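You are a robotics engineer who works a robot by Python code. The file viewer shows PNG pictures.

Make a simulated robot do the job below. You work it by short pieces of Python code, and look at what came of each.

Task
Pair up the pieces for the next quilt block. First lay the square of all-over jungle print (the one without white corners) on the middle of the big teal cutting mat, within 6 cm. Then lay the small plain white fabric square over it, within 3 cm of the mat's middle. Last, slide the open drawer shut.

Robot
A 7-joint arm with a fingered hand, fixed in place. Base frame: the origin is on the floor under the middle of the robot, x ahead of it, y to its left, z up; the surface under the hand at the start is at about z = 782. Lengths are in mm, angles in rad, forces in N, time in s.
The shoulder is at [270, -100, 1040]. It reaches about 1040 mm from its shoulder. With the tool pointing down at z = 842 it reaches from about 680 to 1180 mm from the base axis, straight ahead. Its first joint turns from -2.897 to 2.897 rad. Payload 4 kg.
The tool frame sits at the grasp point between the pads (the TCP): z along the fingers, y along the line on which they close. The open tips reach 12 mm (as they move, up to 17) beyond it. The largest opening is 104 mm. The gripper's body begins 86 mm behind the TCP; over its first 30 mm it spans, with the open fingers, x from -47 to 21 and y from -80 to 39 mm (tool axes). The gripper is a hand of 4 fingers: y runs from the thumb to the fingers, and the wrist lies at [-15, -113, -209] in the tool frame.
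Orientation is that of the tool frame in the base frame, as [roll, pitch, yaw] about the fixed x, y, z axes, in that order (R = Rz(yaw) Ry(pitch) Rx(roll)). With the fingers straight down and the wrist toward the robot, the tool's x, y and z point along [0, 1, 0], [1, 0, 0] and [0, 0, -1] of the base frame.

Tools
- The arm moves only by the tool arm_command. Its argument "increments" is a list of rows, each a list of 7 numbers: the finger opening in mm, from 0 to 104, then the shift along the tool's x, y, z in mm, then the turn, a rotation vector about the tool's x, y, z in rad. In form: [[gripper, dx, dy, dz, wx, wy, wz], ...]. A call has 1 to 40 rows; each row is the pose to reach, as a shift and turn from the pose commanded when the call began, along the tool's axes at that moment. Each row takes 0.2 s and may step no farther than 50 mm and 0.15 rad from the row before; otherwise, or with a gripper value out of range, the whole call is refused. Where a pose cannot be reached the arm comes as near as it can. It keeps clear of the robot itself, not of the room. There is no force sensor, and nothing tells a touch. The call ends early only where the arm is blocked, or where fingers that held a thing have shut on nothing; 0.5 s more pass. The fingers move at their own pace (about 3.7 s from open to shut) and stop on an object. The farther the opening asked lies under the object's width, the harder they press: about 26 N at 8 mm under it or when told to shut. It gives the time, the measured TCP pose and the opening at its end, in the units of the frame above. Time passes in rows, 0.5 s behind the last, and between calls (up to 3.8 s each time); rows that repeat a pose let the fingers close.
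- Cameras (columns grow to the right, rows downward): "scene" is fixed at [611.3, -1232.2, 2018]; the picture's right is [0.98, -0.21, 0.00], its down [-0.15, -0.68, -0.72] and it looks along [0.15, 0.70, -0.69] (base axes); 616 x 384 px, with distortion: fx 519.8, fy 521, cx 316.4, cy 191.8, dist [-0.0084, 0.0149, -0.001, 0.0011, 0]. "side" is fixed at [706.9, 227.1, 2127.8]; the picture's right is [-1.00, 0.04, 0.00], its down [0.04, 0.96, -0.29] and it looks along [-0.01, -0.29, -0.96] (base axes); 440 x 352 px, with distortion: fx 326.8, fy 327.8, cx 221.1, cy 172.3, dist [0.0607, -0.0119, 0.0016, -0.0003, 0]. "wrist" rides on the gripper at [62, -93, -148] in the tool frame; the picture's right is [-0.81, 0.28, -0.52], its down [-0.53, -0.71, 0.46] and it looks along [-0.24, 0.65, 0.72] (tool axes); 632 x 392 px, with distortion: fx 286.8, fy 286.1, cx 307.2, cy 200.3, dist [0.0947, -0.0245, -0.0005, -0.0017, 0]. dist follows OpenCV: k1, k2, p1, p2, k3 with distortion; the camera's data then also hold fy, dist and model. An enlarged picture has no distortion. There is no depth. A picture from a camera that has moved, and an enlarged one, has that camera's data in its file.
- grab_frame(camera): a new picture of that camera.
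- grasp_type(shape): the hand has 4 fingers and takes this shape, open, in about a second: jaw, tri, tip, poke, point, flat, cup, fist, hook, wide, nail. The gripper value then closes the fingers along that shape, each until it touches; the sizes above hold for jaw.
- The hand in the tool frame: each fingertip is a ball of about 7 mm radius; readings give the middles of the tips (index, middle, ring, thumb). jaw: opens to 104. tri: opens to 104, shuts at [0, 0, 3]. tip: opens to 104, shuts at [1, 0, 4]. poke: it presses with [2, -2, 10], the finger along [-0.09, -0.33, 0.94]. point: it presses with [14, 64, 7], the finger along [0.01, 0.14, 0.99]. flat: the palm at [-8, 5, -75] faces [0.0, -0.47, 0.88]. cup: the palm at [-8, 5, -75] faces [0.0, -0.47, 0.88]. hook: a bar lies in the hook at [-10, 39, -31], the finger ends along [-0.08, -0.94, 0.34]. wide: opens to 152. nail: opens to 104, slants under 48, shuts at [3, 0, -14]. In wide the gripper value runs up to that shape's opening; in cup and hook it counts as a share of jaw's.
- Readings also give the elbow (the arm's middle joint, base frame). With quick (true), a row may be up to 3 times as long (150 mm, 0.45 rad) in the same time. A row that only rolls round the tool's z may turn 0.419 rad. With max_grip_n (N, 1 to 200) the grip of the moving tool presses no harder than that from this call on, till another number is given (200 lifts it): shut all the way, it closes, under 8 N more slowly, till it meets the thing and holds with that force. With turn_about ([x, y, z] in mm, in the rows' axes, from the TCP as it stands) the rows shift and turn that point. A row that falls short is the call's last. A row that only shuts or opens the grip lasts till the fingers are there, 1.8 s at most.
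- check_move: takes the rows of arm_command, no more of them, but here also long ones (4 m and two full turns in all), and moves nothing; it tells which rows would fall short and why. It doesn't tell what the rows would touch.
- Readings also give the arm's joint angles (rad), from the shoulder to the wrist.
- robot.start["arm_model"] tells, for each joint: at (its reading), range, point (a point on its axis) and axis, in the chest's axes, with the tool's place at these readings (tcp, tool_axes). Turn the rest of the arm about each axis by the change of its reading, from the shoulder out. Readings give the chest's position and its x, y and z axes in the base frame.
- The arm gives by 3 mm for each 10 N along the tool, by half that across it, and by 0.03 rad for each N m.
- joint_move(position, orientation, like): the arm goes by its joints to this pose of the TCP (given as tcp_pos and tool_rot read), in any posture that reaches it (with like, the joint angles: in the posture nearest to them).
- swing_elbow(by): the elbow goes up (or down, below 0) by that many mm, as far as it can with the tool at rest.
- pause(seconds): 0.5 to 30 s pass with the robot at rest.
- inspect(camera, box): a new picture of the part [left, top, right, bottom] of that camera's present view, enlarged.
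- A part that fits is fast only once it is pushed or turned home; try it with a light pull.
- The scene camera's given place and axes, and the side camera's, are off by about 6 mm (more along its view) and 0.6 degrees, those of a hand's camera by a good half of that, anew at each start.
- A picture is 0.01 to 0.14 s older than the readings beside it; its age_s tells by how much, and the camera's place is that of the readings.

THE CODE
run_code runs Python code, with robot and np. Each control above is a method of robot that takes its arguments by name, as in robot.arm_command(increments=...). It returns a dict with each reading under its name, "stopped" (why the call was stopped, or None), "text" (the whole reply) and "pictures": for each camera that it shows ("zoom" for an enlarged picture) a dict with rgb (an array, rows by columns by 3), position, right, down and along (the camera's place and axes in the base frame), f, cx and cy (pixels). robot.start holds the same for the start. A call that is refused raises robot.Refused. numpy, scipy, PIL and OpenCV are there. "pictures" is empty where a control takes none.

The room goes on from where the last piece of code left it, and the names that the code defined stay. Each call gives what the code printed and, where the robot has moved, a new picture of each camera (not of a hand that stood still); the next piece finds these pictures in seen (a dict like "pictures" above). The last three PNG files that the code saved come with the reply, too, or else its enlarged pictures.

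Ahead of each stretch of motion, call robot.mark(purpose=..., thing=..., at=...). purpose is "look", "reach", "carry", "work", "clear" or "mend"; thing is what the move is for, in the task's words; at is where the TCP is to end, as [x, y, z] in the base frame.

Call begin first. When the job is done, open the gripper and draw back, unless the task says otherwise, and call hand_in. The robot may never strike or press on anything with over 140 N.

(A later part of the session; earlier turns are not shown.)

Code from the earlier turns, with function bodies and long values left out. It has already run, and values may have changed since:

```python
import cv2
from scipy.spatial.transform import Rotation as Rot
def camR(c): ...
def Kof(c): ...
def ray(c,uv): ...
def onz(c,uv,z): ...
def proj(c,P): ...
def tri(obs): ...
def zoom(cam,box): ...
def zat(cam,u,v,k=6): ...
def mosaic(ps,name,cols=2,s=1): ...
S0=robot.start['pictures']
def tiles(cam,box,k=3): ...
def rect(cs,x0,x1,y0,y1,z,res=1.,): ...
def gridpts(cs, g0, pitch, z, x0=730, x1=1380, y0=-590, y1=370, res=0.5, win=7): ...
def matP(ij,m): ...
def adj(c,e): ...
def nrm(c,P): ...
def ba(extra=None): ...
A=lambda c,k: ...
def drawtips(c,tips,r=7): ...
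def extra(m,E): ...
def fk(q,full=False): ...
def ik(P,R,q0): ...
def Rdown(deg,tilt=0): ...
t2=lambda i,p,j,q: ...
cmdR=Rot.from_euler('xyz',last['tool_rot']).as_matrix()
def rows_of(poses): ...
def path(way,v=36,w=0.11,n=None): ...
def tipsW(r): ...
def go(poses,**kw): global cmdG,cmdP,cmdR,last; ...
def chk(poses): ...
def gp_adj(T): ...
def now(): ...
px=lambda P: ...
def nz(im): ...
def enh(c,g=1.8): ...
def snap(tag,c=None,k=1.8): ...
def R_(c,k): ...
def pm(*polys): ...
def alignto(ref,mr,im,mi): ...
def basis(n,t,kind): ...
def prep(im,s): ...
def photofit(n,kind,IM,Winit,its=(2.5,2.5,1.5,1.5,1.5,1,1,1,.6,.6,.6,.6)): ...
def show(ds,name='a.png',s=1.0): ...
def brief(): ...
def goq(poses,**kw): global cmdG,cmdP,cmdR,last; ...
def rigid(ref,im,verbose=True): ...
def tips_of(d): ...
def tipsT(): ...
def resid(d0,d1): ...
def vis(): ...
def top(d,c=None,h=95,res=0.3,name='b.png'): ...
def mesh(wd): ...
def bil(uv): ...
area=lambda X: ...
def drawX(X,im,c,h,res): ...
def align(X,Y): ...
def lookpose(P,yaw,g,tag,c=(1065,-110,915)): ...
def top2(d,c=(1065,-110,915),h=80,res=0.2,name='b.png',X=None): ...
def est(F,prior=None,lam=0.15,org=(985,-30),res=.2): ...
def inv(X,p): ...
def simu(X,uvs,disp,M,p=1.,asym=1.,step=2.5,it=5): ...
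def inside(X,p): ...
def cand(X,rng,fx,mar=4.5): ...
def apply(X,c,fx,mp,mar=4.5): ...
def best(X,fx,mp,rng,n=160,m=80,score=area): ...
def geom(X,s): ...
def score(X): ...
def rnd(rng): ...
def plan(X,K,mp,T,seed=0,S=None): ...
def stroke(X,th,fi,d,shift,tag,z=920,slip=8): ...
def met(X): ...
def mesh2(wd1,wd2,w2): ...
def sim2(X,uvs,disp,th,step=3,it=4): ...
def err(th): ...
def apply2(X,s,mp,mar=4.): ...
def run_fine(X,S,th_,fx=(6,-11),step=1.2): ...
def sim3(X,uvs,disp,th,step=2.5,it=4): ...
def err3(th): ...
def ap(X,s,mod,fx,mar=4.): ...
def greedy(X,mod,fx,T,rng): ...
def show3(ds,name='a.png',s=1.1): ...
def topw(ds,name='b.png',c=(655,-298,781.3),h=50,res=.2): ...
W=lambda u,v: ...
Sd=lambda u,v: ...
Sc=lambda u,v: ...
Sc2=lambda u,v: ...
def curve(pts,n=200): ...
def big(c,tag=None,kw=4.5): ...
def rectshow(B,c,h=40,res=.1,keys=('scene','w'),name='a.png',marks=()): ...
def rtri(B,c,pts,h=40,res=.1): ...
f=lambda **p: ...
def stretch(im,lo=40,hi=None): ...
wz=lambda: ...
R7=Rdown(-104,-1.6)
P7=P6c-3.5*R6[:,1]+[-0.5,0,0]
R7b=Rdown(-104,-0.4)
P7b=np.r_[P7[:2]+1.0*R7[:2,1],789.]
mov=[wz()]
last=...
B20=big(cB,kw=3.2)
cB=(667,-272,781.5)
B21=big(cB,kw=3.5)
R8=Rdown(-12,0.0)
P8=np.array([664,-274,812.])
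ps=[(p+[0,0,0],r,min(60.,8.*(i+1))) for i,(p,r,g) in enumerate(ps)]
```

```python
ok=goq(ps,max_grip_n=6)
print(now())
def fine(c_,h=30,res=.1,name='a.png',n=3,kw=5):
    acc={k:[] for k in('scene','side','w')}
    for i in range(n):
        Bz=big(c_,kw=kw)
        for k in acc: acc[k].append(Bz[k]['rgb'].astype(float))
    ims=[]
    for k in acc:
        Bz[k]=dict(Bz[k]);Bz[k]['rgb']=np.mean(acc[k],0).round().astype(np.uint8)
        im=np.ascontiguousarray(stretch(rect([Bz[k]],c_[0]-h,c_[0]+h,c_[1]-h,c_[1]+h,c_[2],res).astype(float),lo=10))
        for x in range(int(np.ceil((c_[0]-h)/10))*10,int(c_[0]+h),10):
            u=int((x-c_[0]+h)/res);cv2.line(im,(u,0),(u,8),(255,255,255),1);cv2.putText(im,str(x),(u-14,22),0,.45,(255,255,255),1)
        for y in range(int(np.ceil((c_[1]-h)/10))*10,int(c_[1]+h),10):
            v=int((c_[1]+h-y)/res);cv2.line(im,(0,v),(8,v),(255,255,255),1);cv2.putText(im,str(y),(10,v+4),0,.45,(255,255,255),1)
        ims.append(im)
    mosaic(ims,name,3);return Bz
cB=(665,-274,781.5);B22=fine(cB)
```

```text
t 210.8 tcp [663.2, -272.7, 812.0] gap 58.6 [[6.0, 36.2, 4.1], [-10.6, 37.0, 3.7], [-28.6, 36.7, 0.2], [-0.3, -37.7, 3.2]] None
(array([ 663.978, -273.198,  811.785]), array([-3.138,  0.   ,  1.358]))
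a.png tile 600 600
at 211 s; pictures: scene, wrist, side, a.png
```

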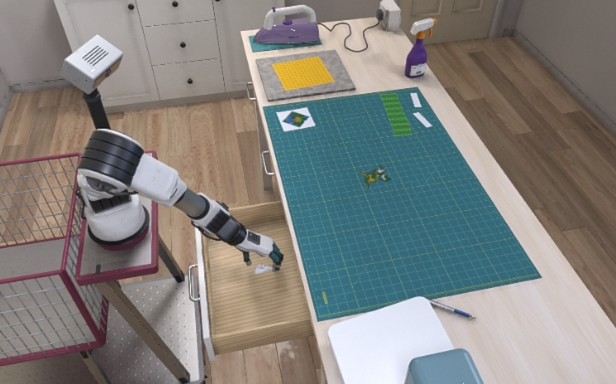

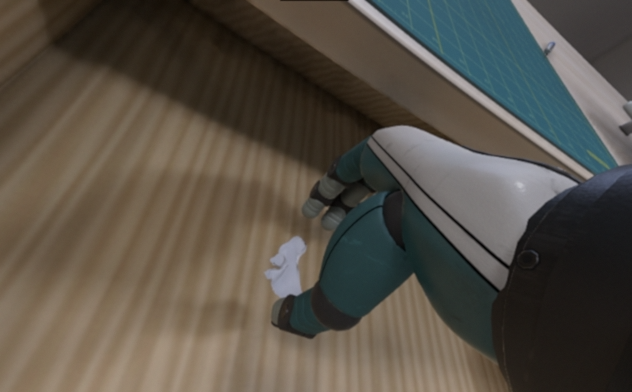

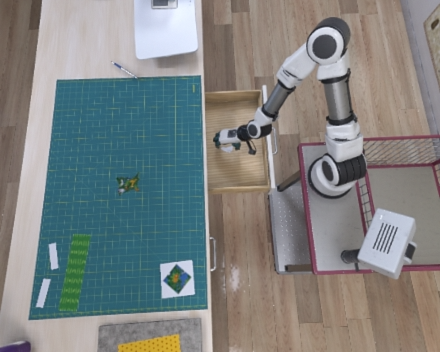

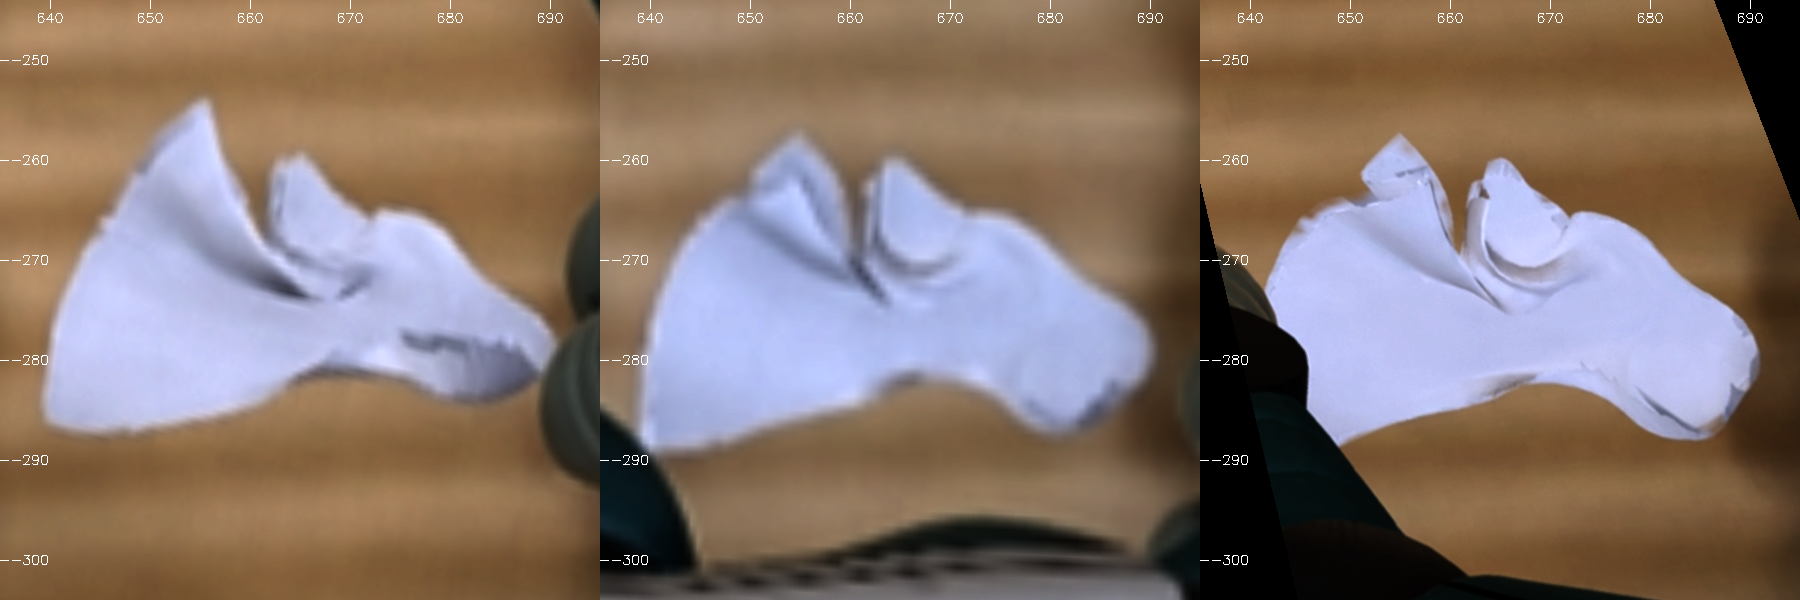

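```python
R9=Rdown(0,0.0);P9=np.array([655.3,-263.6,795.0])
ps=path([(np.array([P9[0],P9[1],808.]),R9,20.)],n=7)
ps=[(p,r,20.) for p,r,g in ps]+[(np.r_[P9[:2],z],R9,20.) for z in(805,801,797.5,795.5,795.0)]
robot.mark(purpose='reach',thing='small plain white fabric square',at=P9.tolist())
ok=goq(ps,max_grip_n=8)
print(now());print(tipsT())
cB=(660,-268,781.5);B23=fine(cB,n=2)
```

```text
t 213.2 tcp [654.1, -262.9, 795.6] gap 19.9 [[6.3, 17.5, 3.4], [-11.1, 16.9, 4.4], [-27.4, 18.5, 0.6], [0.6, -18.8, 3.1]] None
(array([ 654.586, -262.319,  795.406]), array([-3.14 ,  0.001,  1.565]))
[[  6.6  15.7   3. ]
 [-10.4  15.7   3. ]
 [-27.4  16.7  -1. ]
 [  0.6 -19.3   2. ]]
a.png tile 600 600
at 213 s; pictures: scene, wrist, side, a.png
```

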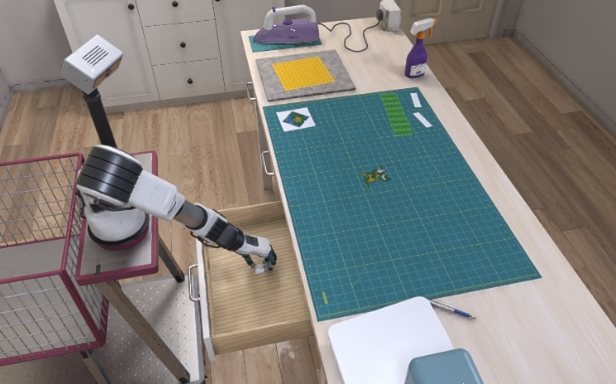

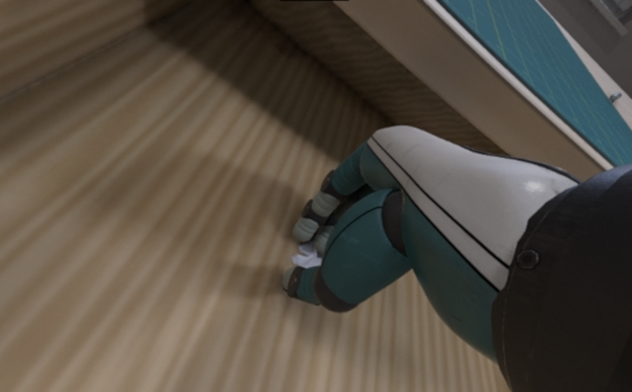

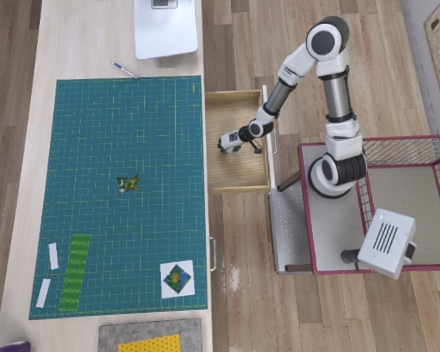

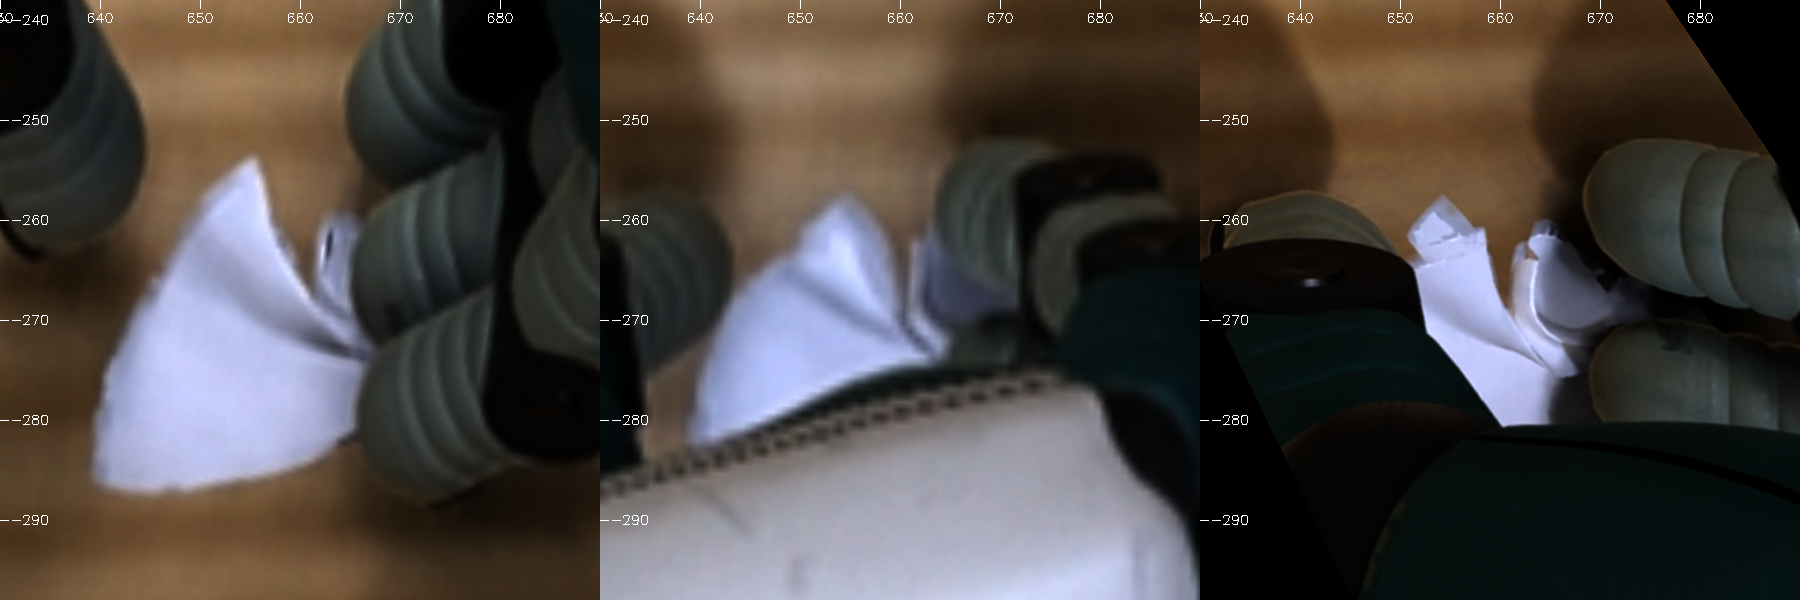

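```python
P9b=np.array([655.8,-265.6,793.4])
ok=goq([(P9b,R9,12.),(P9b,R9,12.)],max_grip_n=2)
print(now());print(tipsT())
B24=fine(cB,n=2)
```

```text
t 214.1 tcp [655.6, -265.7, 794.3] gap 14.3 [[5.8, 13.7, 4.4], [-11.5, 15.4, 4.0], [-28.2, 10.6, 1.0], [1.3, -14.1, 3.0]] None
(array([ 657.81 , -265.055,  792.91 ]), array([-3.14 , -0.001,  1.565]))
[[  6.6  13.2   3.4]
 [-10.4  15.2   3.4]
 [-27.4   9.2   0.4]
 [  1.6 -14.8   2.4]]
a.png tile 600 600
at 214 s; pictures: scene, wrist, side, a.png
```

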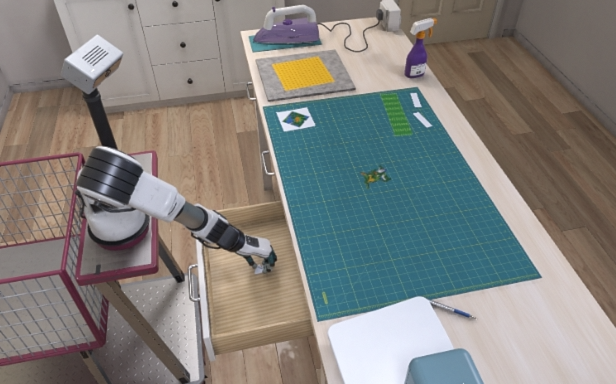

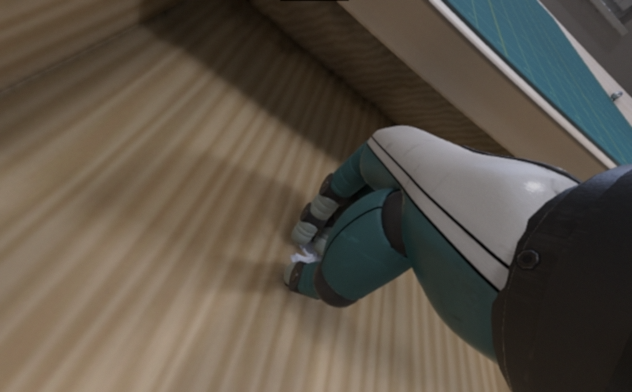

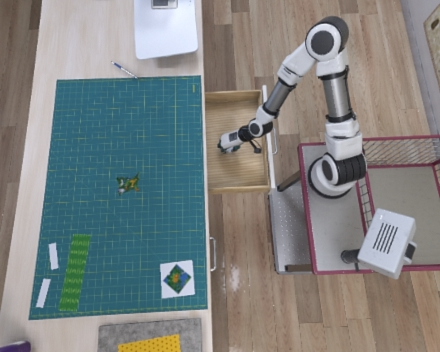

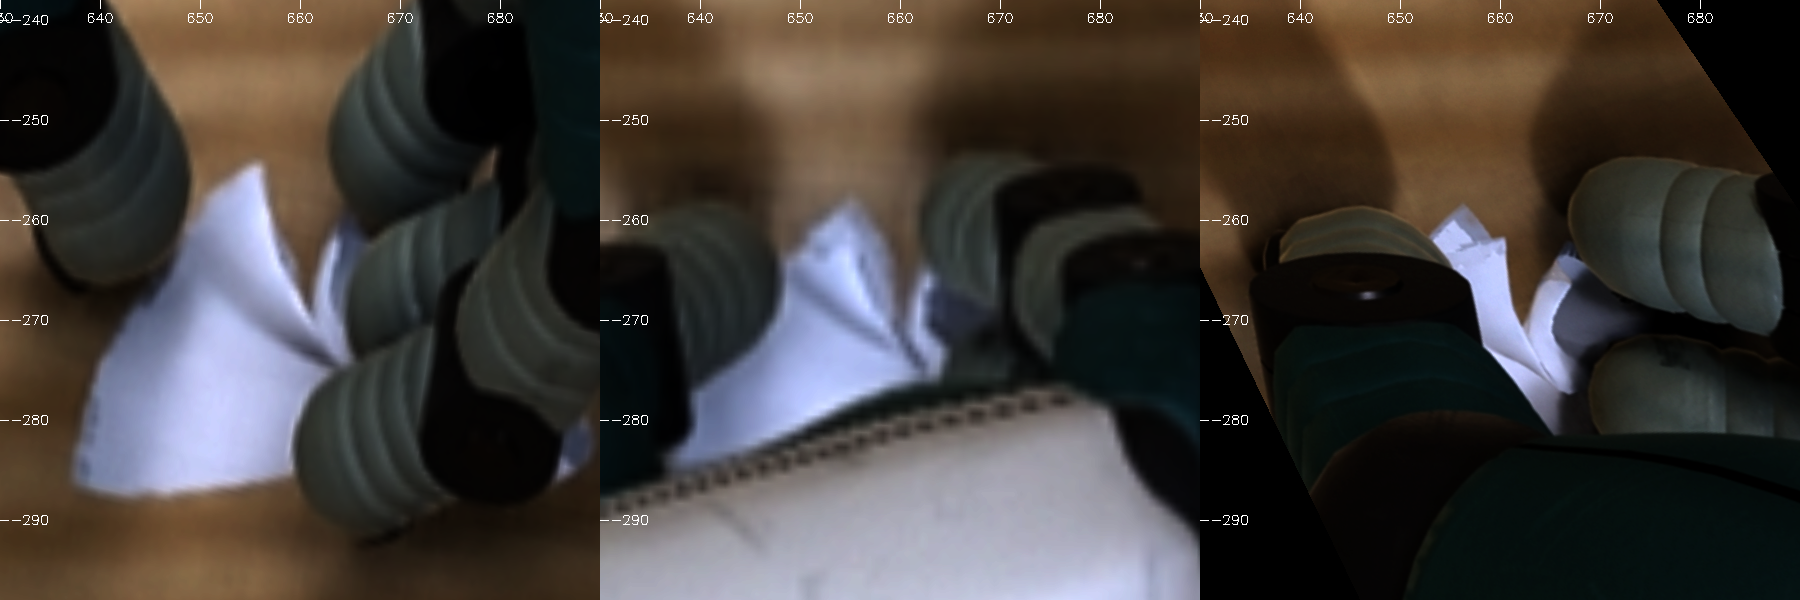

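```python
ok=goq([(P9b,R9,4.)],max_grip_n=2)
print(now());print(tipsT())
cF=(656,-264,781.5);B25=fine(cF,h=20,res=.0625,n=2,kw=6)
```

```text
t 215.0 tcp [655.4, -265.8, 793.9] gap 7.1 [[5.9, 7.8, 3.5], [-11.4, 9.8, 3.4], [-28.9, 6.6, 1.3], [-1.2, -8.5, 3.0]] None
(array([ 657.608, -265.097,  792.503]), array([-3.139, -0.001,  1.565]))
[[  6.6   7.2   3.4]
 [-10.4   9.2   2.4]
 [-27.4   4.2   0.4]
 [  0.6  -9.8   1.4]]
a.png tile 640 640
at 215 s; pictures: scene, wrist, side, a.png
```

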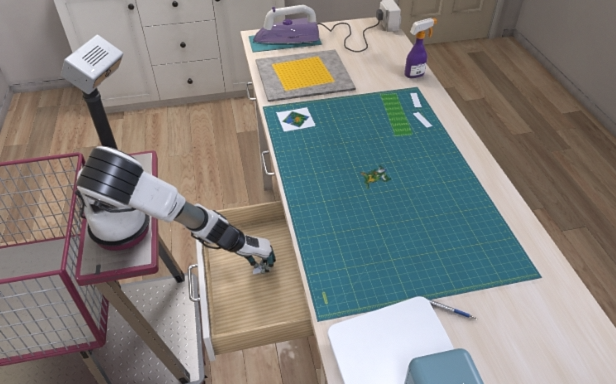

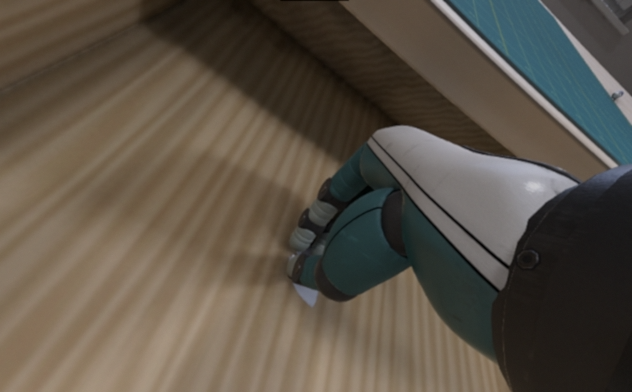

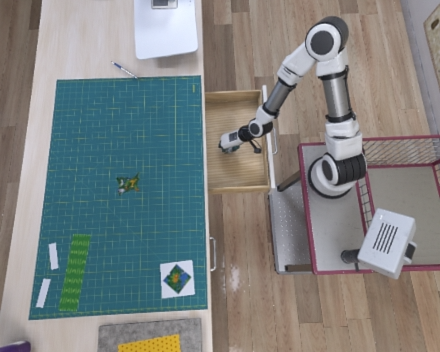

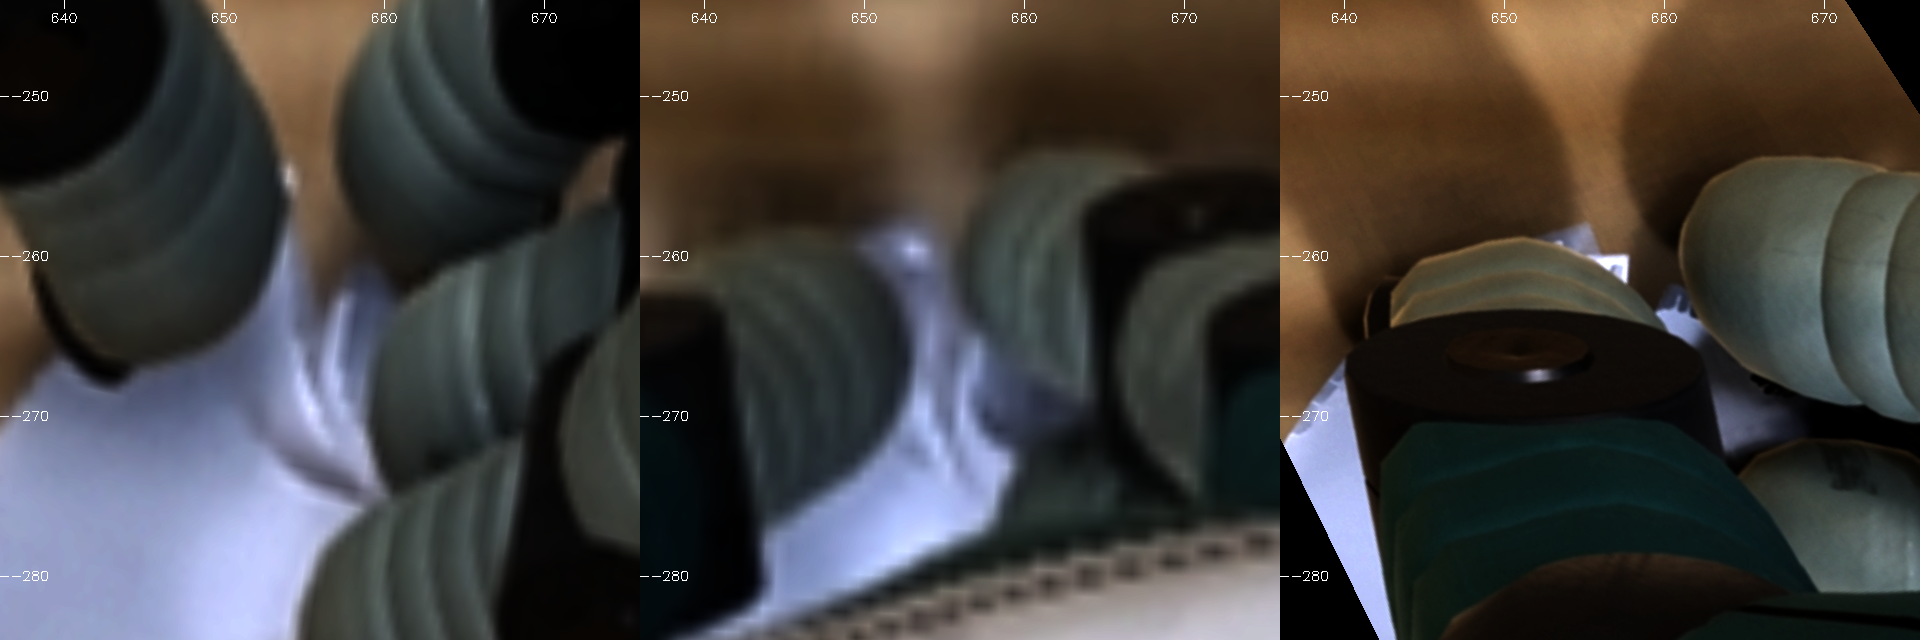

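```python
robot.mark(purpose='mend',thing='small plain white fabric square',at=[655.8,-265.6,812])
ok=goq([(P9b,R9,16.)]+[(np.r_[P9b[:2],z],R9,g) for z,g in((797,18.),(803,24.),(809,40.),(812,56.))],max_grip_n=1)
print(now())
cB=(660,-270,781.5);B26=fine(cB,n=2)
```

```text
t 217.1 tcp [654.4, -265.6, 812.6] gap 54.0 [[6.0, 35.1, 4.2], [-11.2, 34.6, 4.0], [-28.6, 34.9, 0.4], [-0.2, -35.0, 3.2]] None
(array([ 656.438, -266.181,  811.042]), array([-3.141,  0.   ,  1.565]))
a.png tile 600 600
at 217 s; pictures: scene, wrist, side, a.png
```

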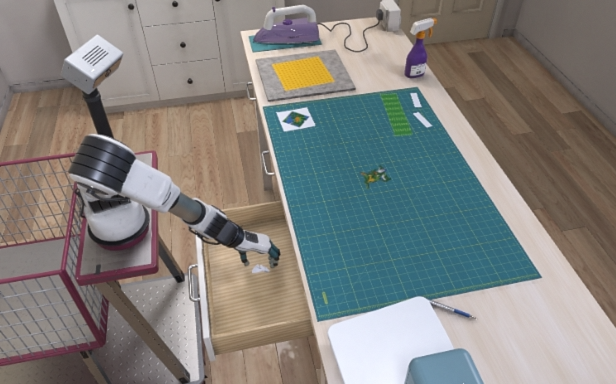

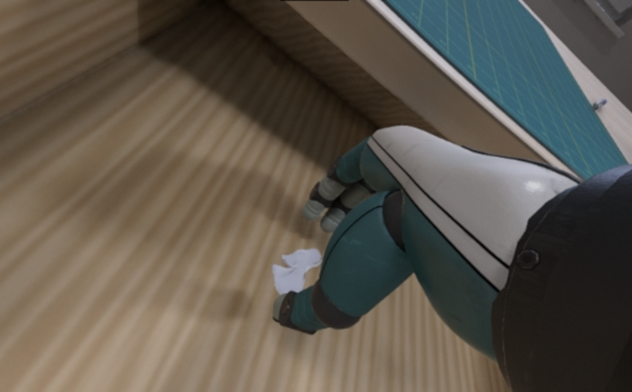

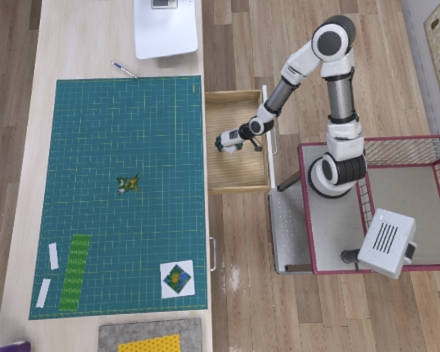

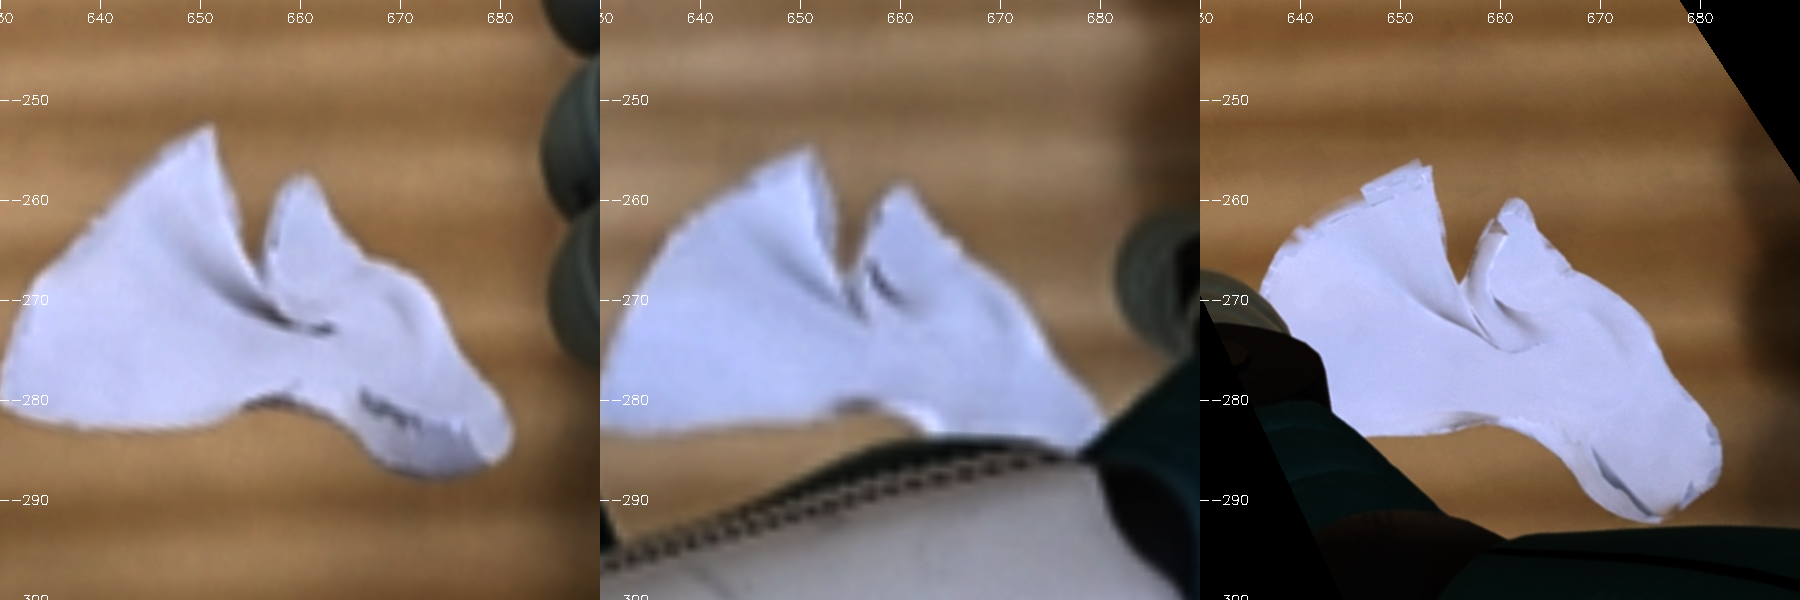

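```python
cp=robot.grab_frame(camera='wrist')['pictures']['wrist']['position'];print(cp)
zs_=A(zat('side',*proj(A(S0['side'],'side'),cp)[0],6),'side');zc=A(zat('scene',*proj(A(S0['scene'],'scene'),cp)[0],6),'scene')
ims=[]
for c_ in (zc,zs_):
    im=np.ascontiguousarray(cv2.resize(enh(c_,1.3),None,fx=2,fy=2,interpolation=cv2.INTER_CUBIC))
    for dz,col in((0,(255,0,0)),(-26,(0,255,0))):
        u,v=(proj(c_,np.array(cp)+[0,0,dz])[0]+.5)*2;cv2.drawMarker(im,(int(u),int(v)),col,cv2.MARKER_CROSS,12,1)
    ims.append(im)
mosaic(ims,'a.png',2)
```

```text
[ 563.5 -203.3  960.7]
a.png tile 1232 770
at 217 s; pictures: none, as the robot has not moved
```

View /workdir/runs/start0/a.png

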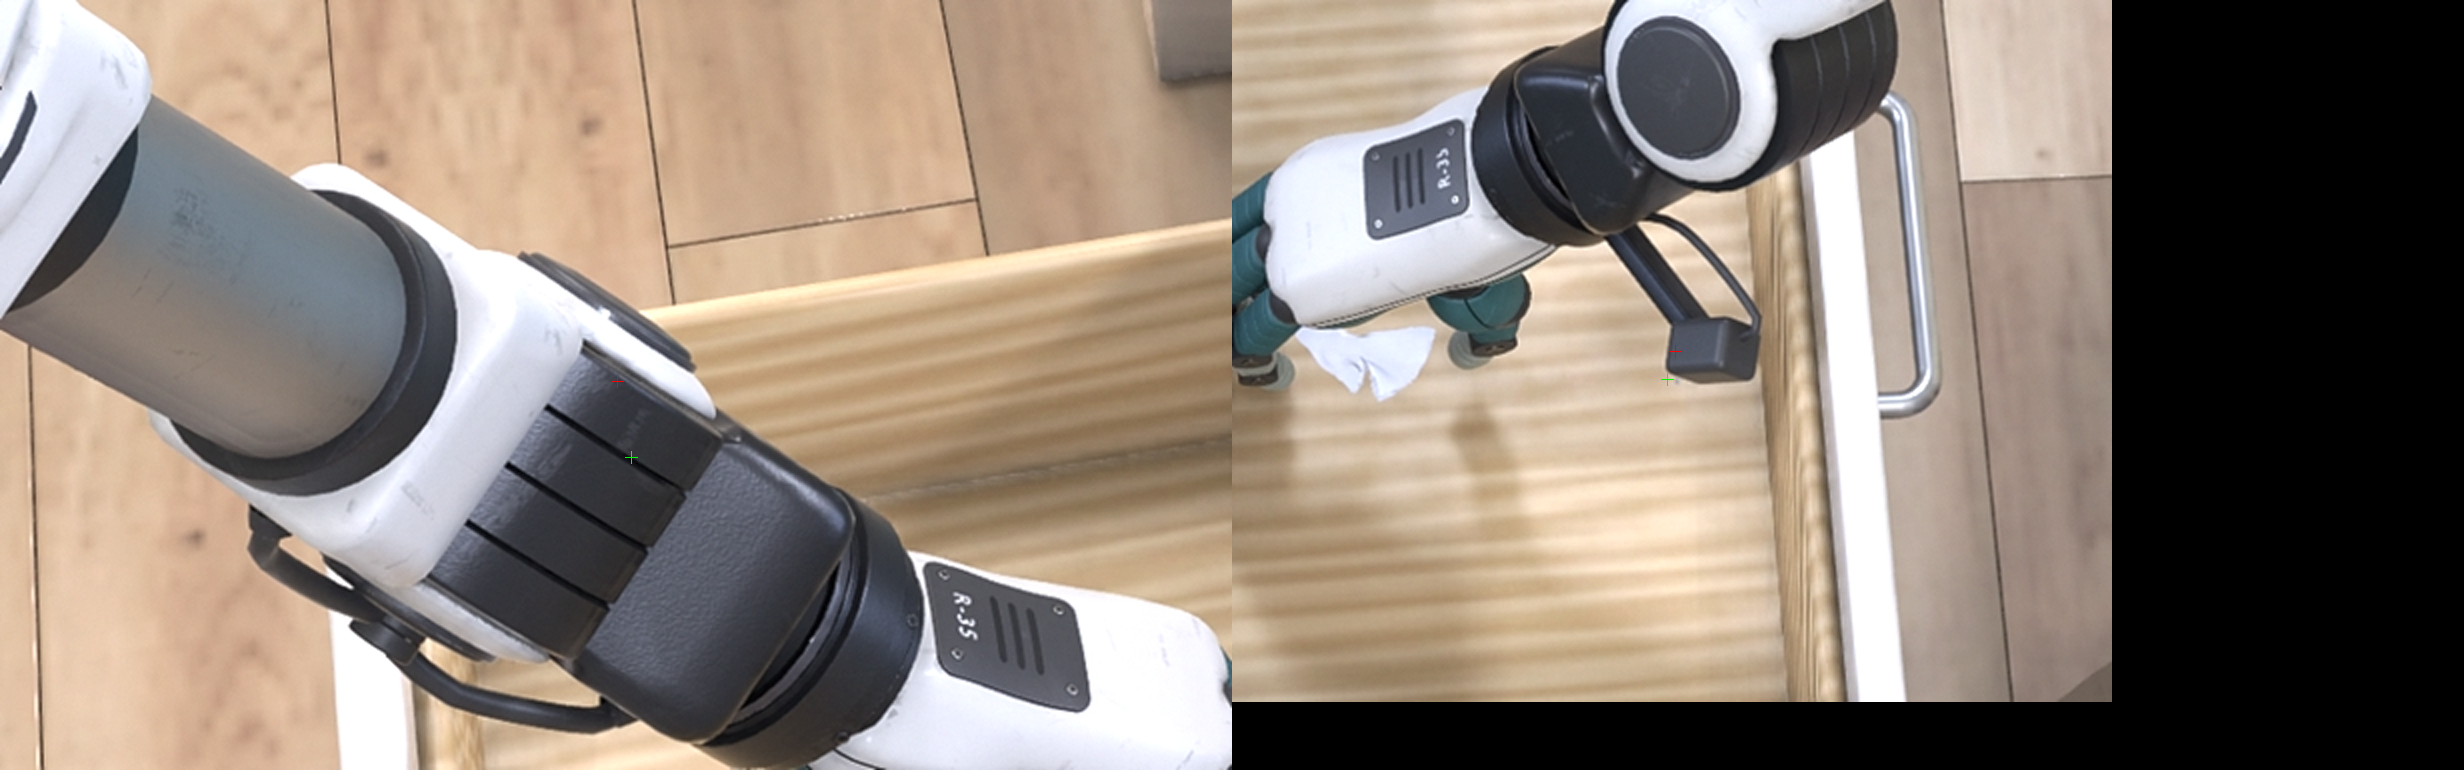

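```python
R10=Rdown(-113,0.0);P10=np.array([669.3,-284.4,795.5])
ps=path([(np.array([P10[0],P10[1],808.]),R10,16.)],w=0.24)
ps=[(p,r,16.) for p,r,g in ps]
mx=max(np.linalg.norm(Rot.from_matrix(a[1].T@b[1]).as_rotvec()) for a,b in zip(ps[:-1],ps[1:]))
if mx>0.15:
    ps=[(p,r,16.) for p,r,g in path([(np.array([P10[0],P10[1],808.]),R10,16.)],w=0.145)]
ps+=[(np.r_[P10[:2],z],R10,16.) for z in(805,801,797.5,795.5)]
chk(ps)
robot.mark(purpose='reach',thing='small plain white fabric square',at=P10.tolist())
ok=goq(ps,max_grip_n=8)
print(now());print(tipsT())
cB=(666,-282,781.5);B27=fine(cB,n=2)
```

```text
20 every row is in reach
fingertips at the last pose, as now bent (base frame): [[660.0, -318.0, 792.0], [645.0, -311.0, 792.0], [629.0, -305.0, 796.0], [682.0, -251.0, 793.0]]
t 221.4 tcp [667.5, -284.5, 797.3] gap 15.5 [[6.4, 14.6, 3.5], [-10.9, 14.5, 4.4], [-28.4, 17.2, -0.4], [-0.4, -15.7, 3.3]] None
(array([ 667.06 , -284.553,  794.698]), array([-3.14 ,  0.007, -0.402]))
[[  4.899  14.868   3.5  ]
 [-12.564  14.676   3.5  ]
 [-29.637  15.405  -0.5  ]
 [ -0.77  -16.403   2.5  ]]
a.png tile 600 600
at 221 s; pictures: scene, wrist, side, a.png
```

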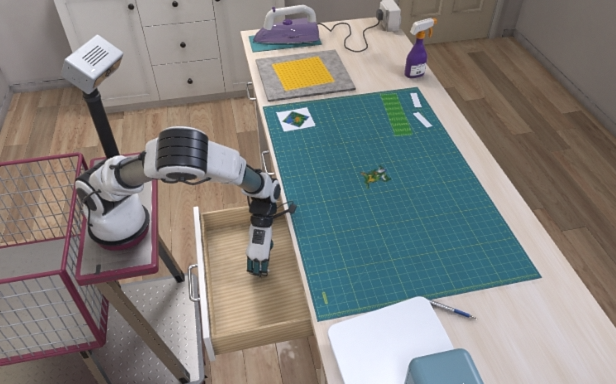

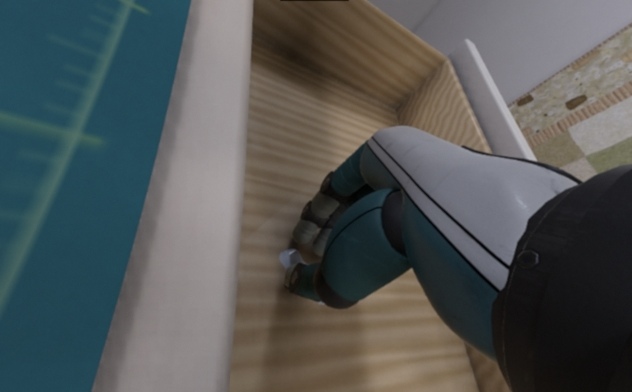

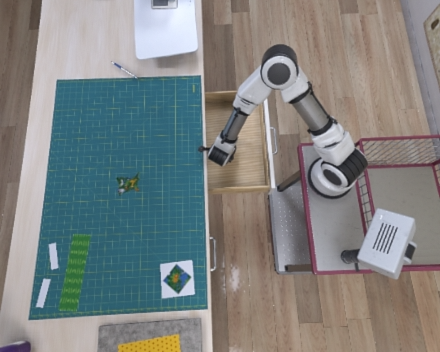

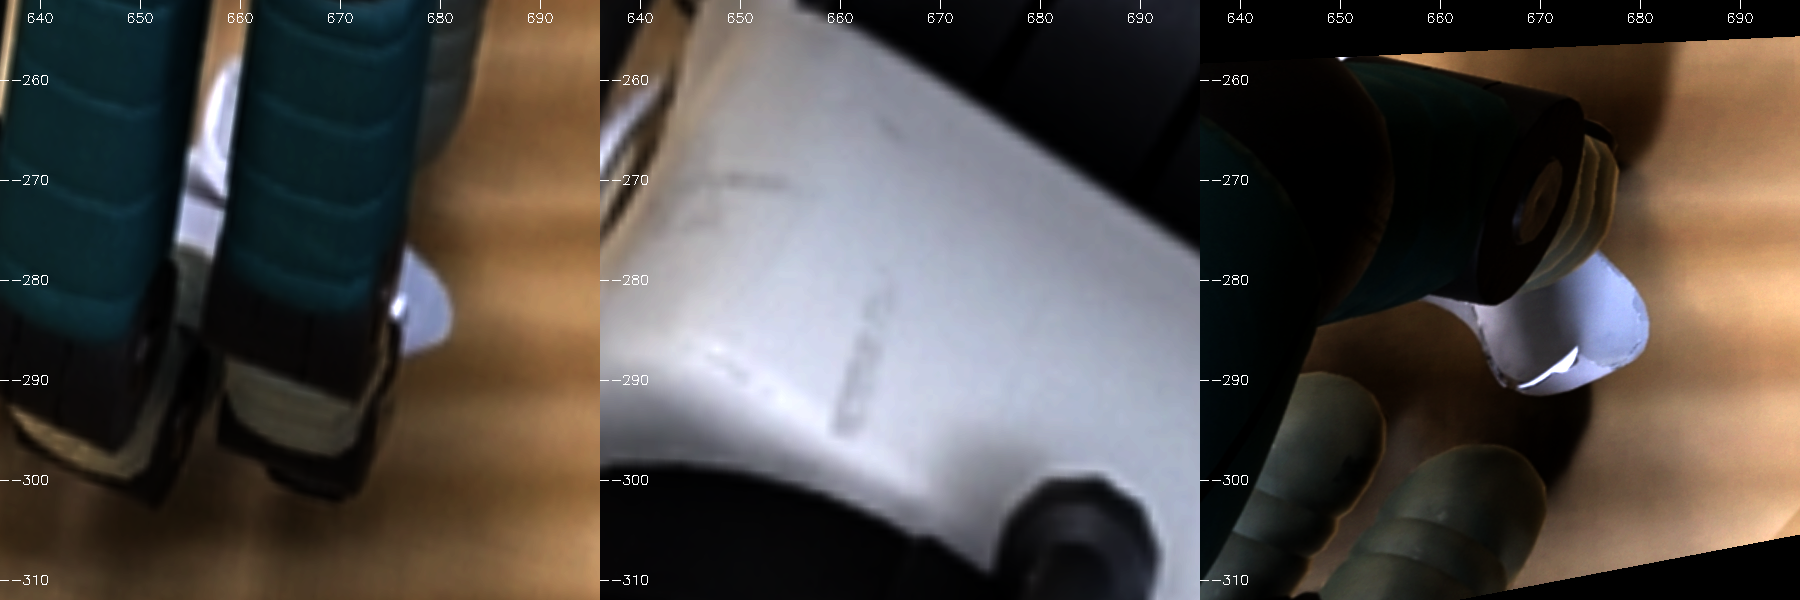

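```python
P10b=np.r_[P10[:2]+0.8*R10[:2,1],793.7]
ok=goq([(P10b,R10,16.),(P10b,R10,5.)],max_grip_n=2)
print(now());print(tipsT())
wz2=lambda: robot.inspect(camera='wrist',box=[250,220,355,286])['pictures']['zoom']
mov=[wz2()];mosaic([enh(m,2.2) for m in mov],'b.png',1,2)
```

```text
t 222.5 tcp [668.3, -286.1, 795.9] gap 6.3 [[6.3, 10.0, 3.9], [-10.1, 8.6, 3.4], [-28.0, 4.5, 1.2], [0.1, -9.6, 3.6]] None
(array([ 669.083, -284.806,  794.096]), array([-3.138,  0.007, -0.402]))
[[  4.786   8.684   2.7  ]
 [-12.677   8.492   2.7  ]
 [-29.471   4.757  -0.3  ]
 [ -1.188 -10.508   1.7  ]]
b.png tile 1264 778
at 222 s; pictures: scene, wrist, side, b.png
```

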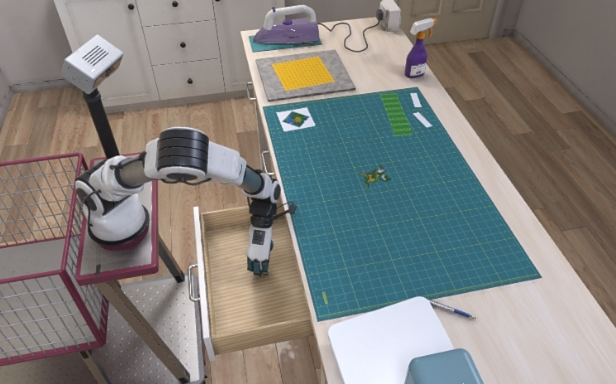

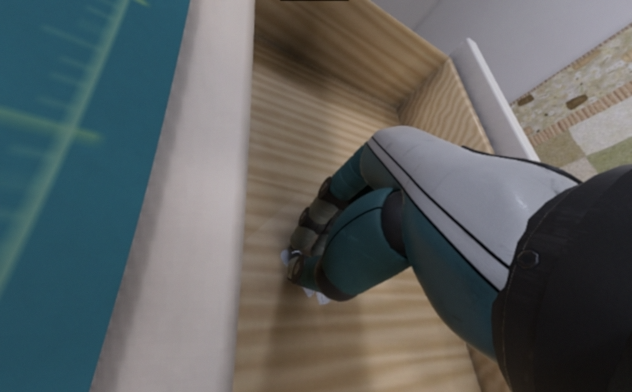

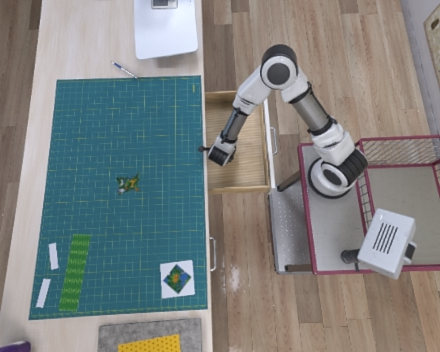

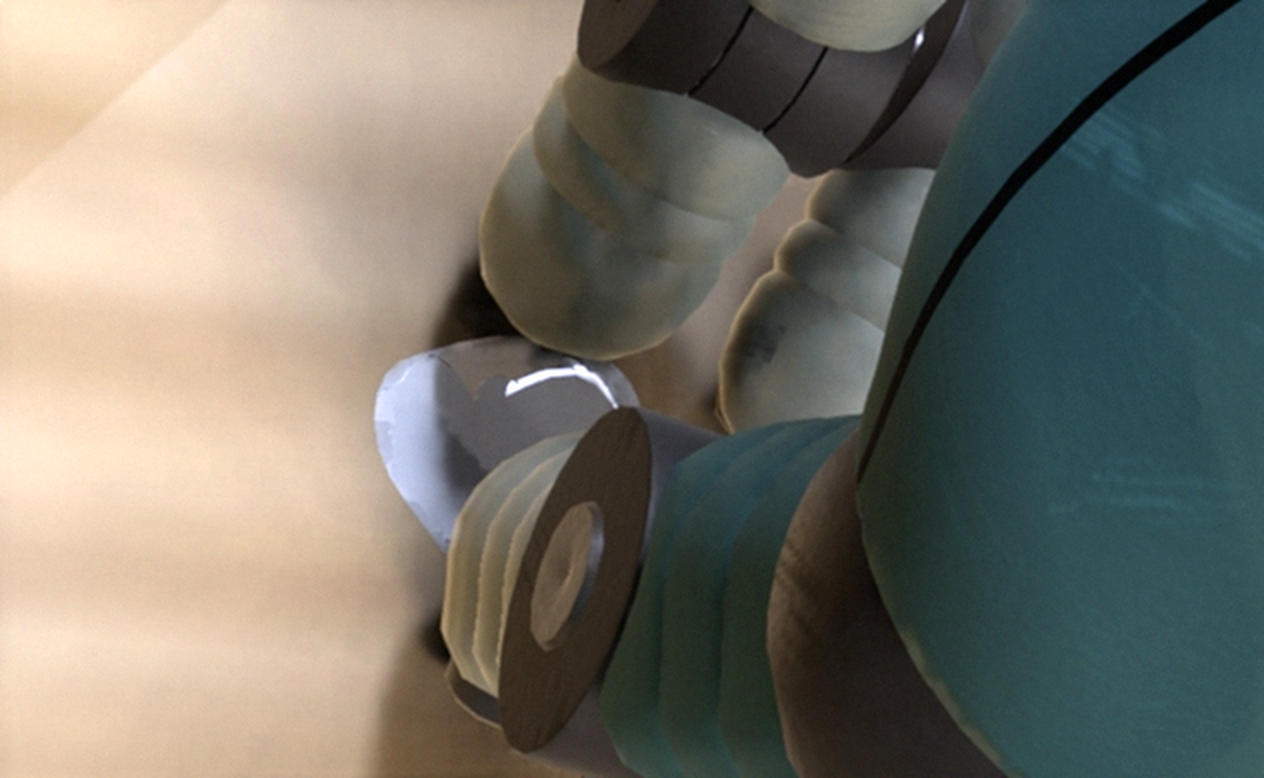

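```python
def whitefrac(x0,x1,y0,y1,z=781.5):
    c=[(x0+x1)/2,(y0+y1)/2,z];zc=A(zat('scene',*proj(A(S0['scene'],'scene'),c)[0],6),'scene')
    im=rect([zc],x0,x1,y0,y1,z,.25).astype(float);return float((im[...,2]>0.9*im[...,0]).mean())
Rend=Rdown(-50,0)
def carry():
    robot.mark(purpose='carry',thing='small plain white fabric square',at=[1063,-104,995])
    Rm=cmdR@Rot.from_rotvec(Rot.from_matrix(cmdR.T@Rend).as_rotvec()*0.15).as_matrix()
    Rm2=cmdR@Rot.from_rotvec(Rot.from_matrix(cmdR.T@Rend).as_rotvec()*0.45).as_matrix()
    ps=path([(np.array([690,-275,965.]),Rm,0.),(np.array([800,-228,1005.]),Rm2,0.),(np.array([1061,-105,995.]),Rend,0.)],v=44,w=0.14)
    return goq(ps)
R10b=Rdown(-113,2.0);xy=P10b[:2]
robot.mark(purpose='carry',thing='small plain white fabric square',at=[float(xy[0]),float(xy[1]),824])
ps=[(np.r_[xy,792.2],R10b,5.)]+[(np.r_[xy,z],R10b,0.) for z in(792.0,792.3,792.0,792.4,795,801,809,818,824)]
ok=goq(ps,max_grip_n=2.5)
wf=whitefrac(668,679,-287,-283);print('white left on floor',wf)
mov=[wz()]
if wf<0.1 and ok:
    carry();mov.append(wz())
else:
    B28=fine(cB,n=2)
print(now());print(tipsT())
mosaic([enh(m,1.8) for m in mov],'b.png',2,1.5)
```

```text
t 225.1 tcp [668.0, -283.6, 824.5] gap 0.0 [[6.5, 5.1, 3.7], [-11.4, 2.4, 3.8], [-27.8, 3.2, 0.8], [-0.3, -7.0, 3.0]] stopped in row 10: the held thing left the tool; the commanded pose is now the measured one
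white left on floor 0.9616477272727273
a.png tile 600 600
(array([ 667.403, -284.331,  824.071]), array([-3.11 ,  0.004, -0.401]))
[[  5.654   5.795   4.296]
 [-10.358   3.847   3.393]
 [-27.438   4.451   0.406]
 [  0.056  -4.929   2.667]]
b.png tile 948 583
at 225 s; pictures: scene, wrist, side, a.png, b.png
```

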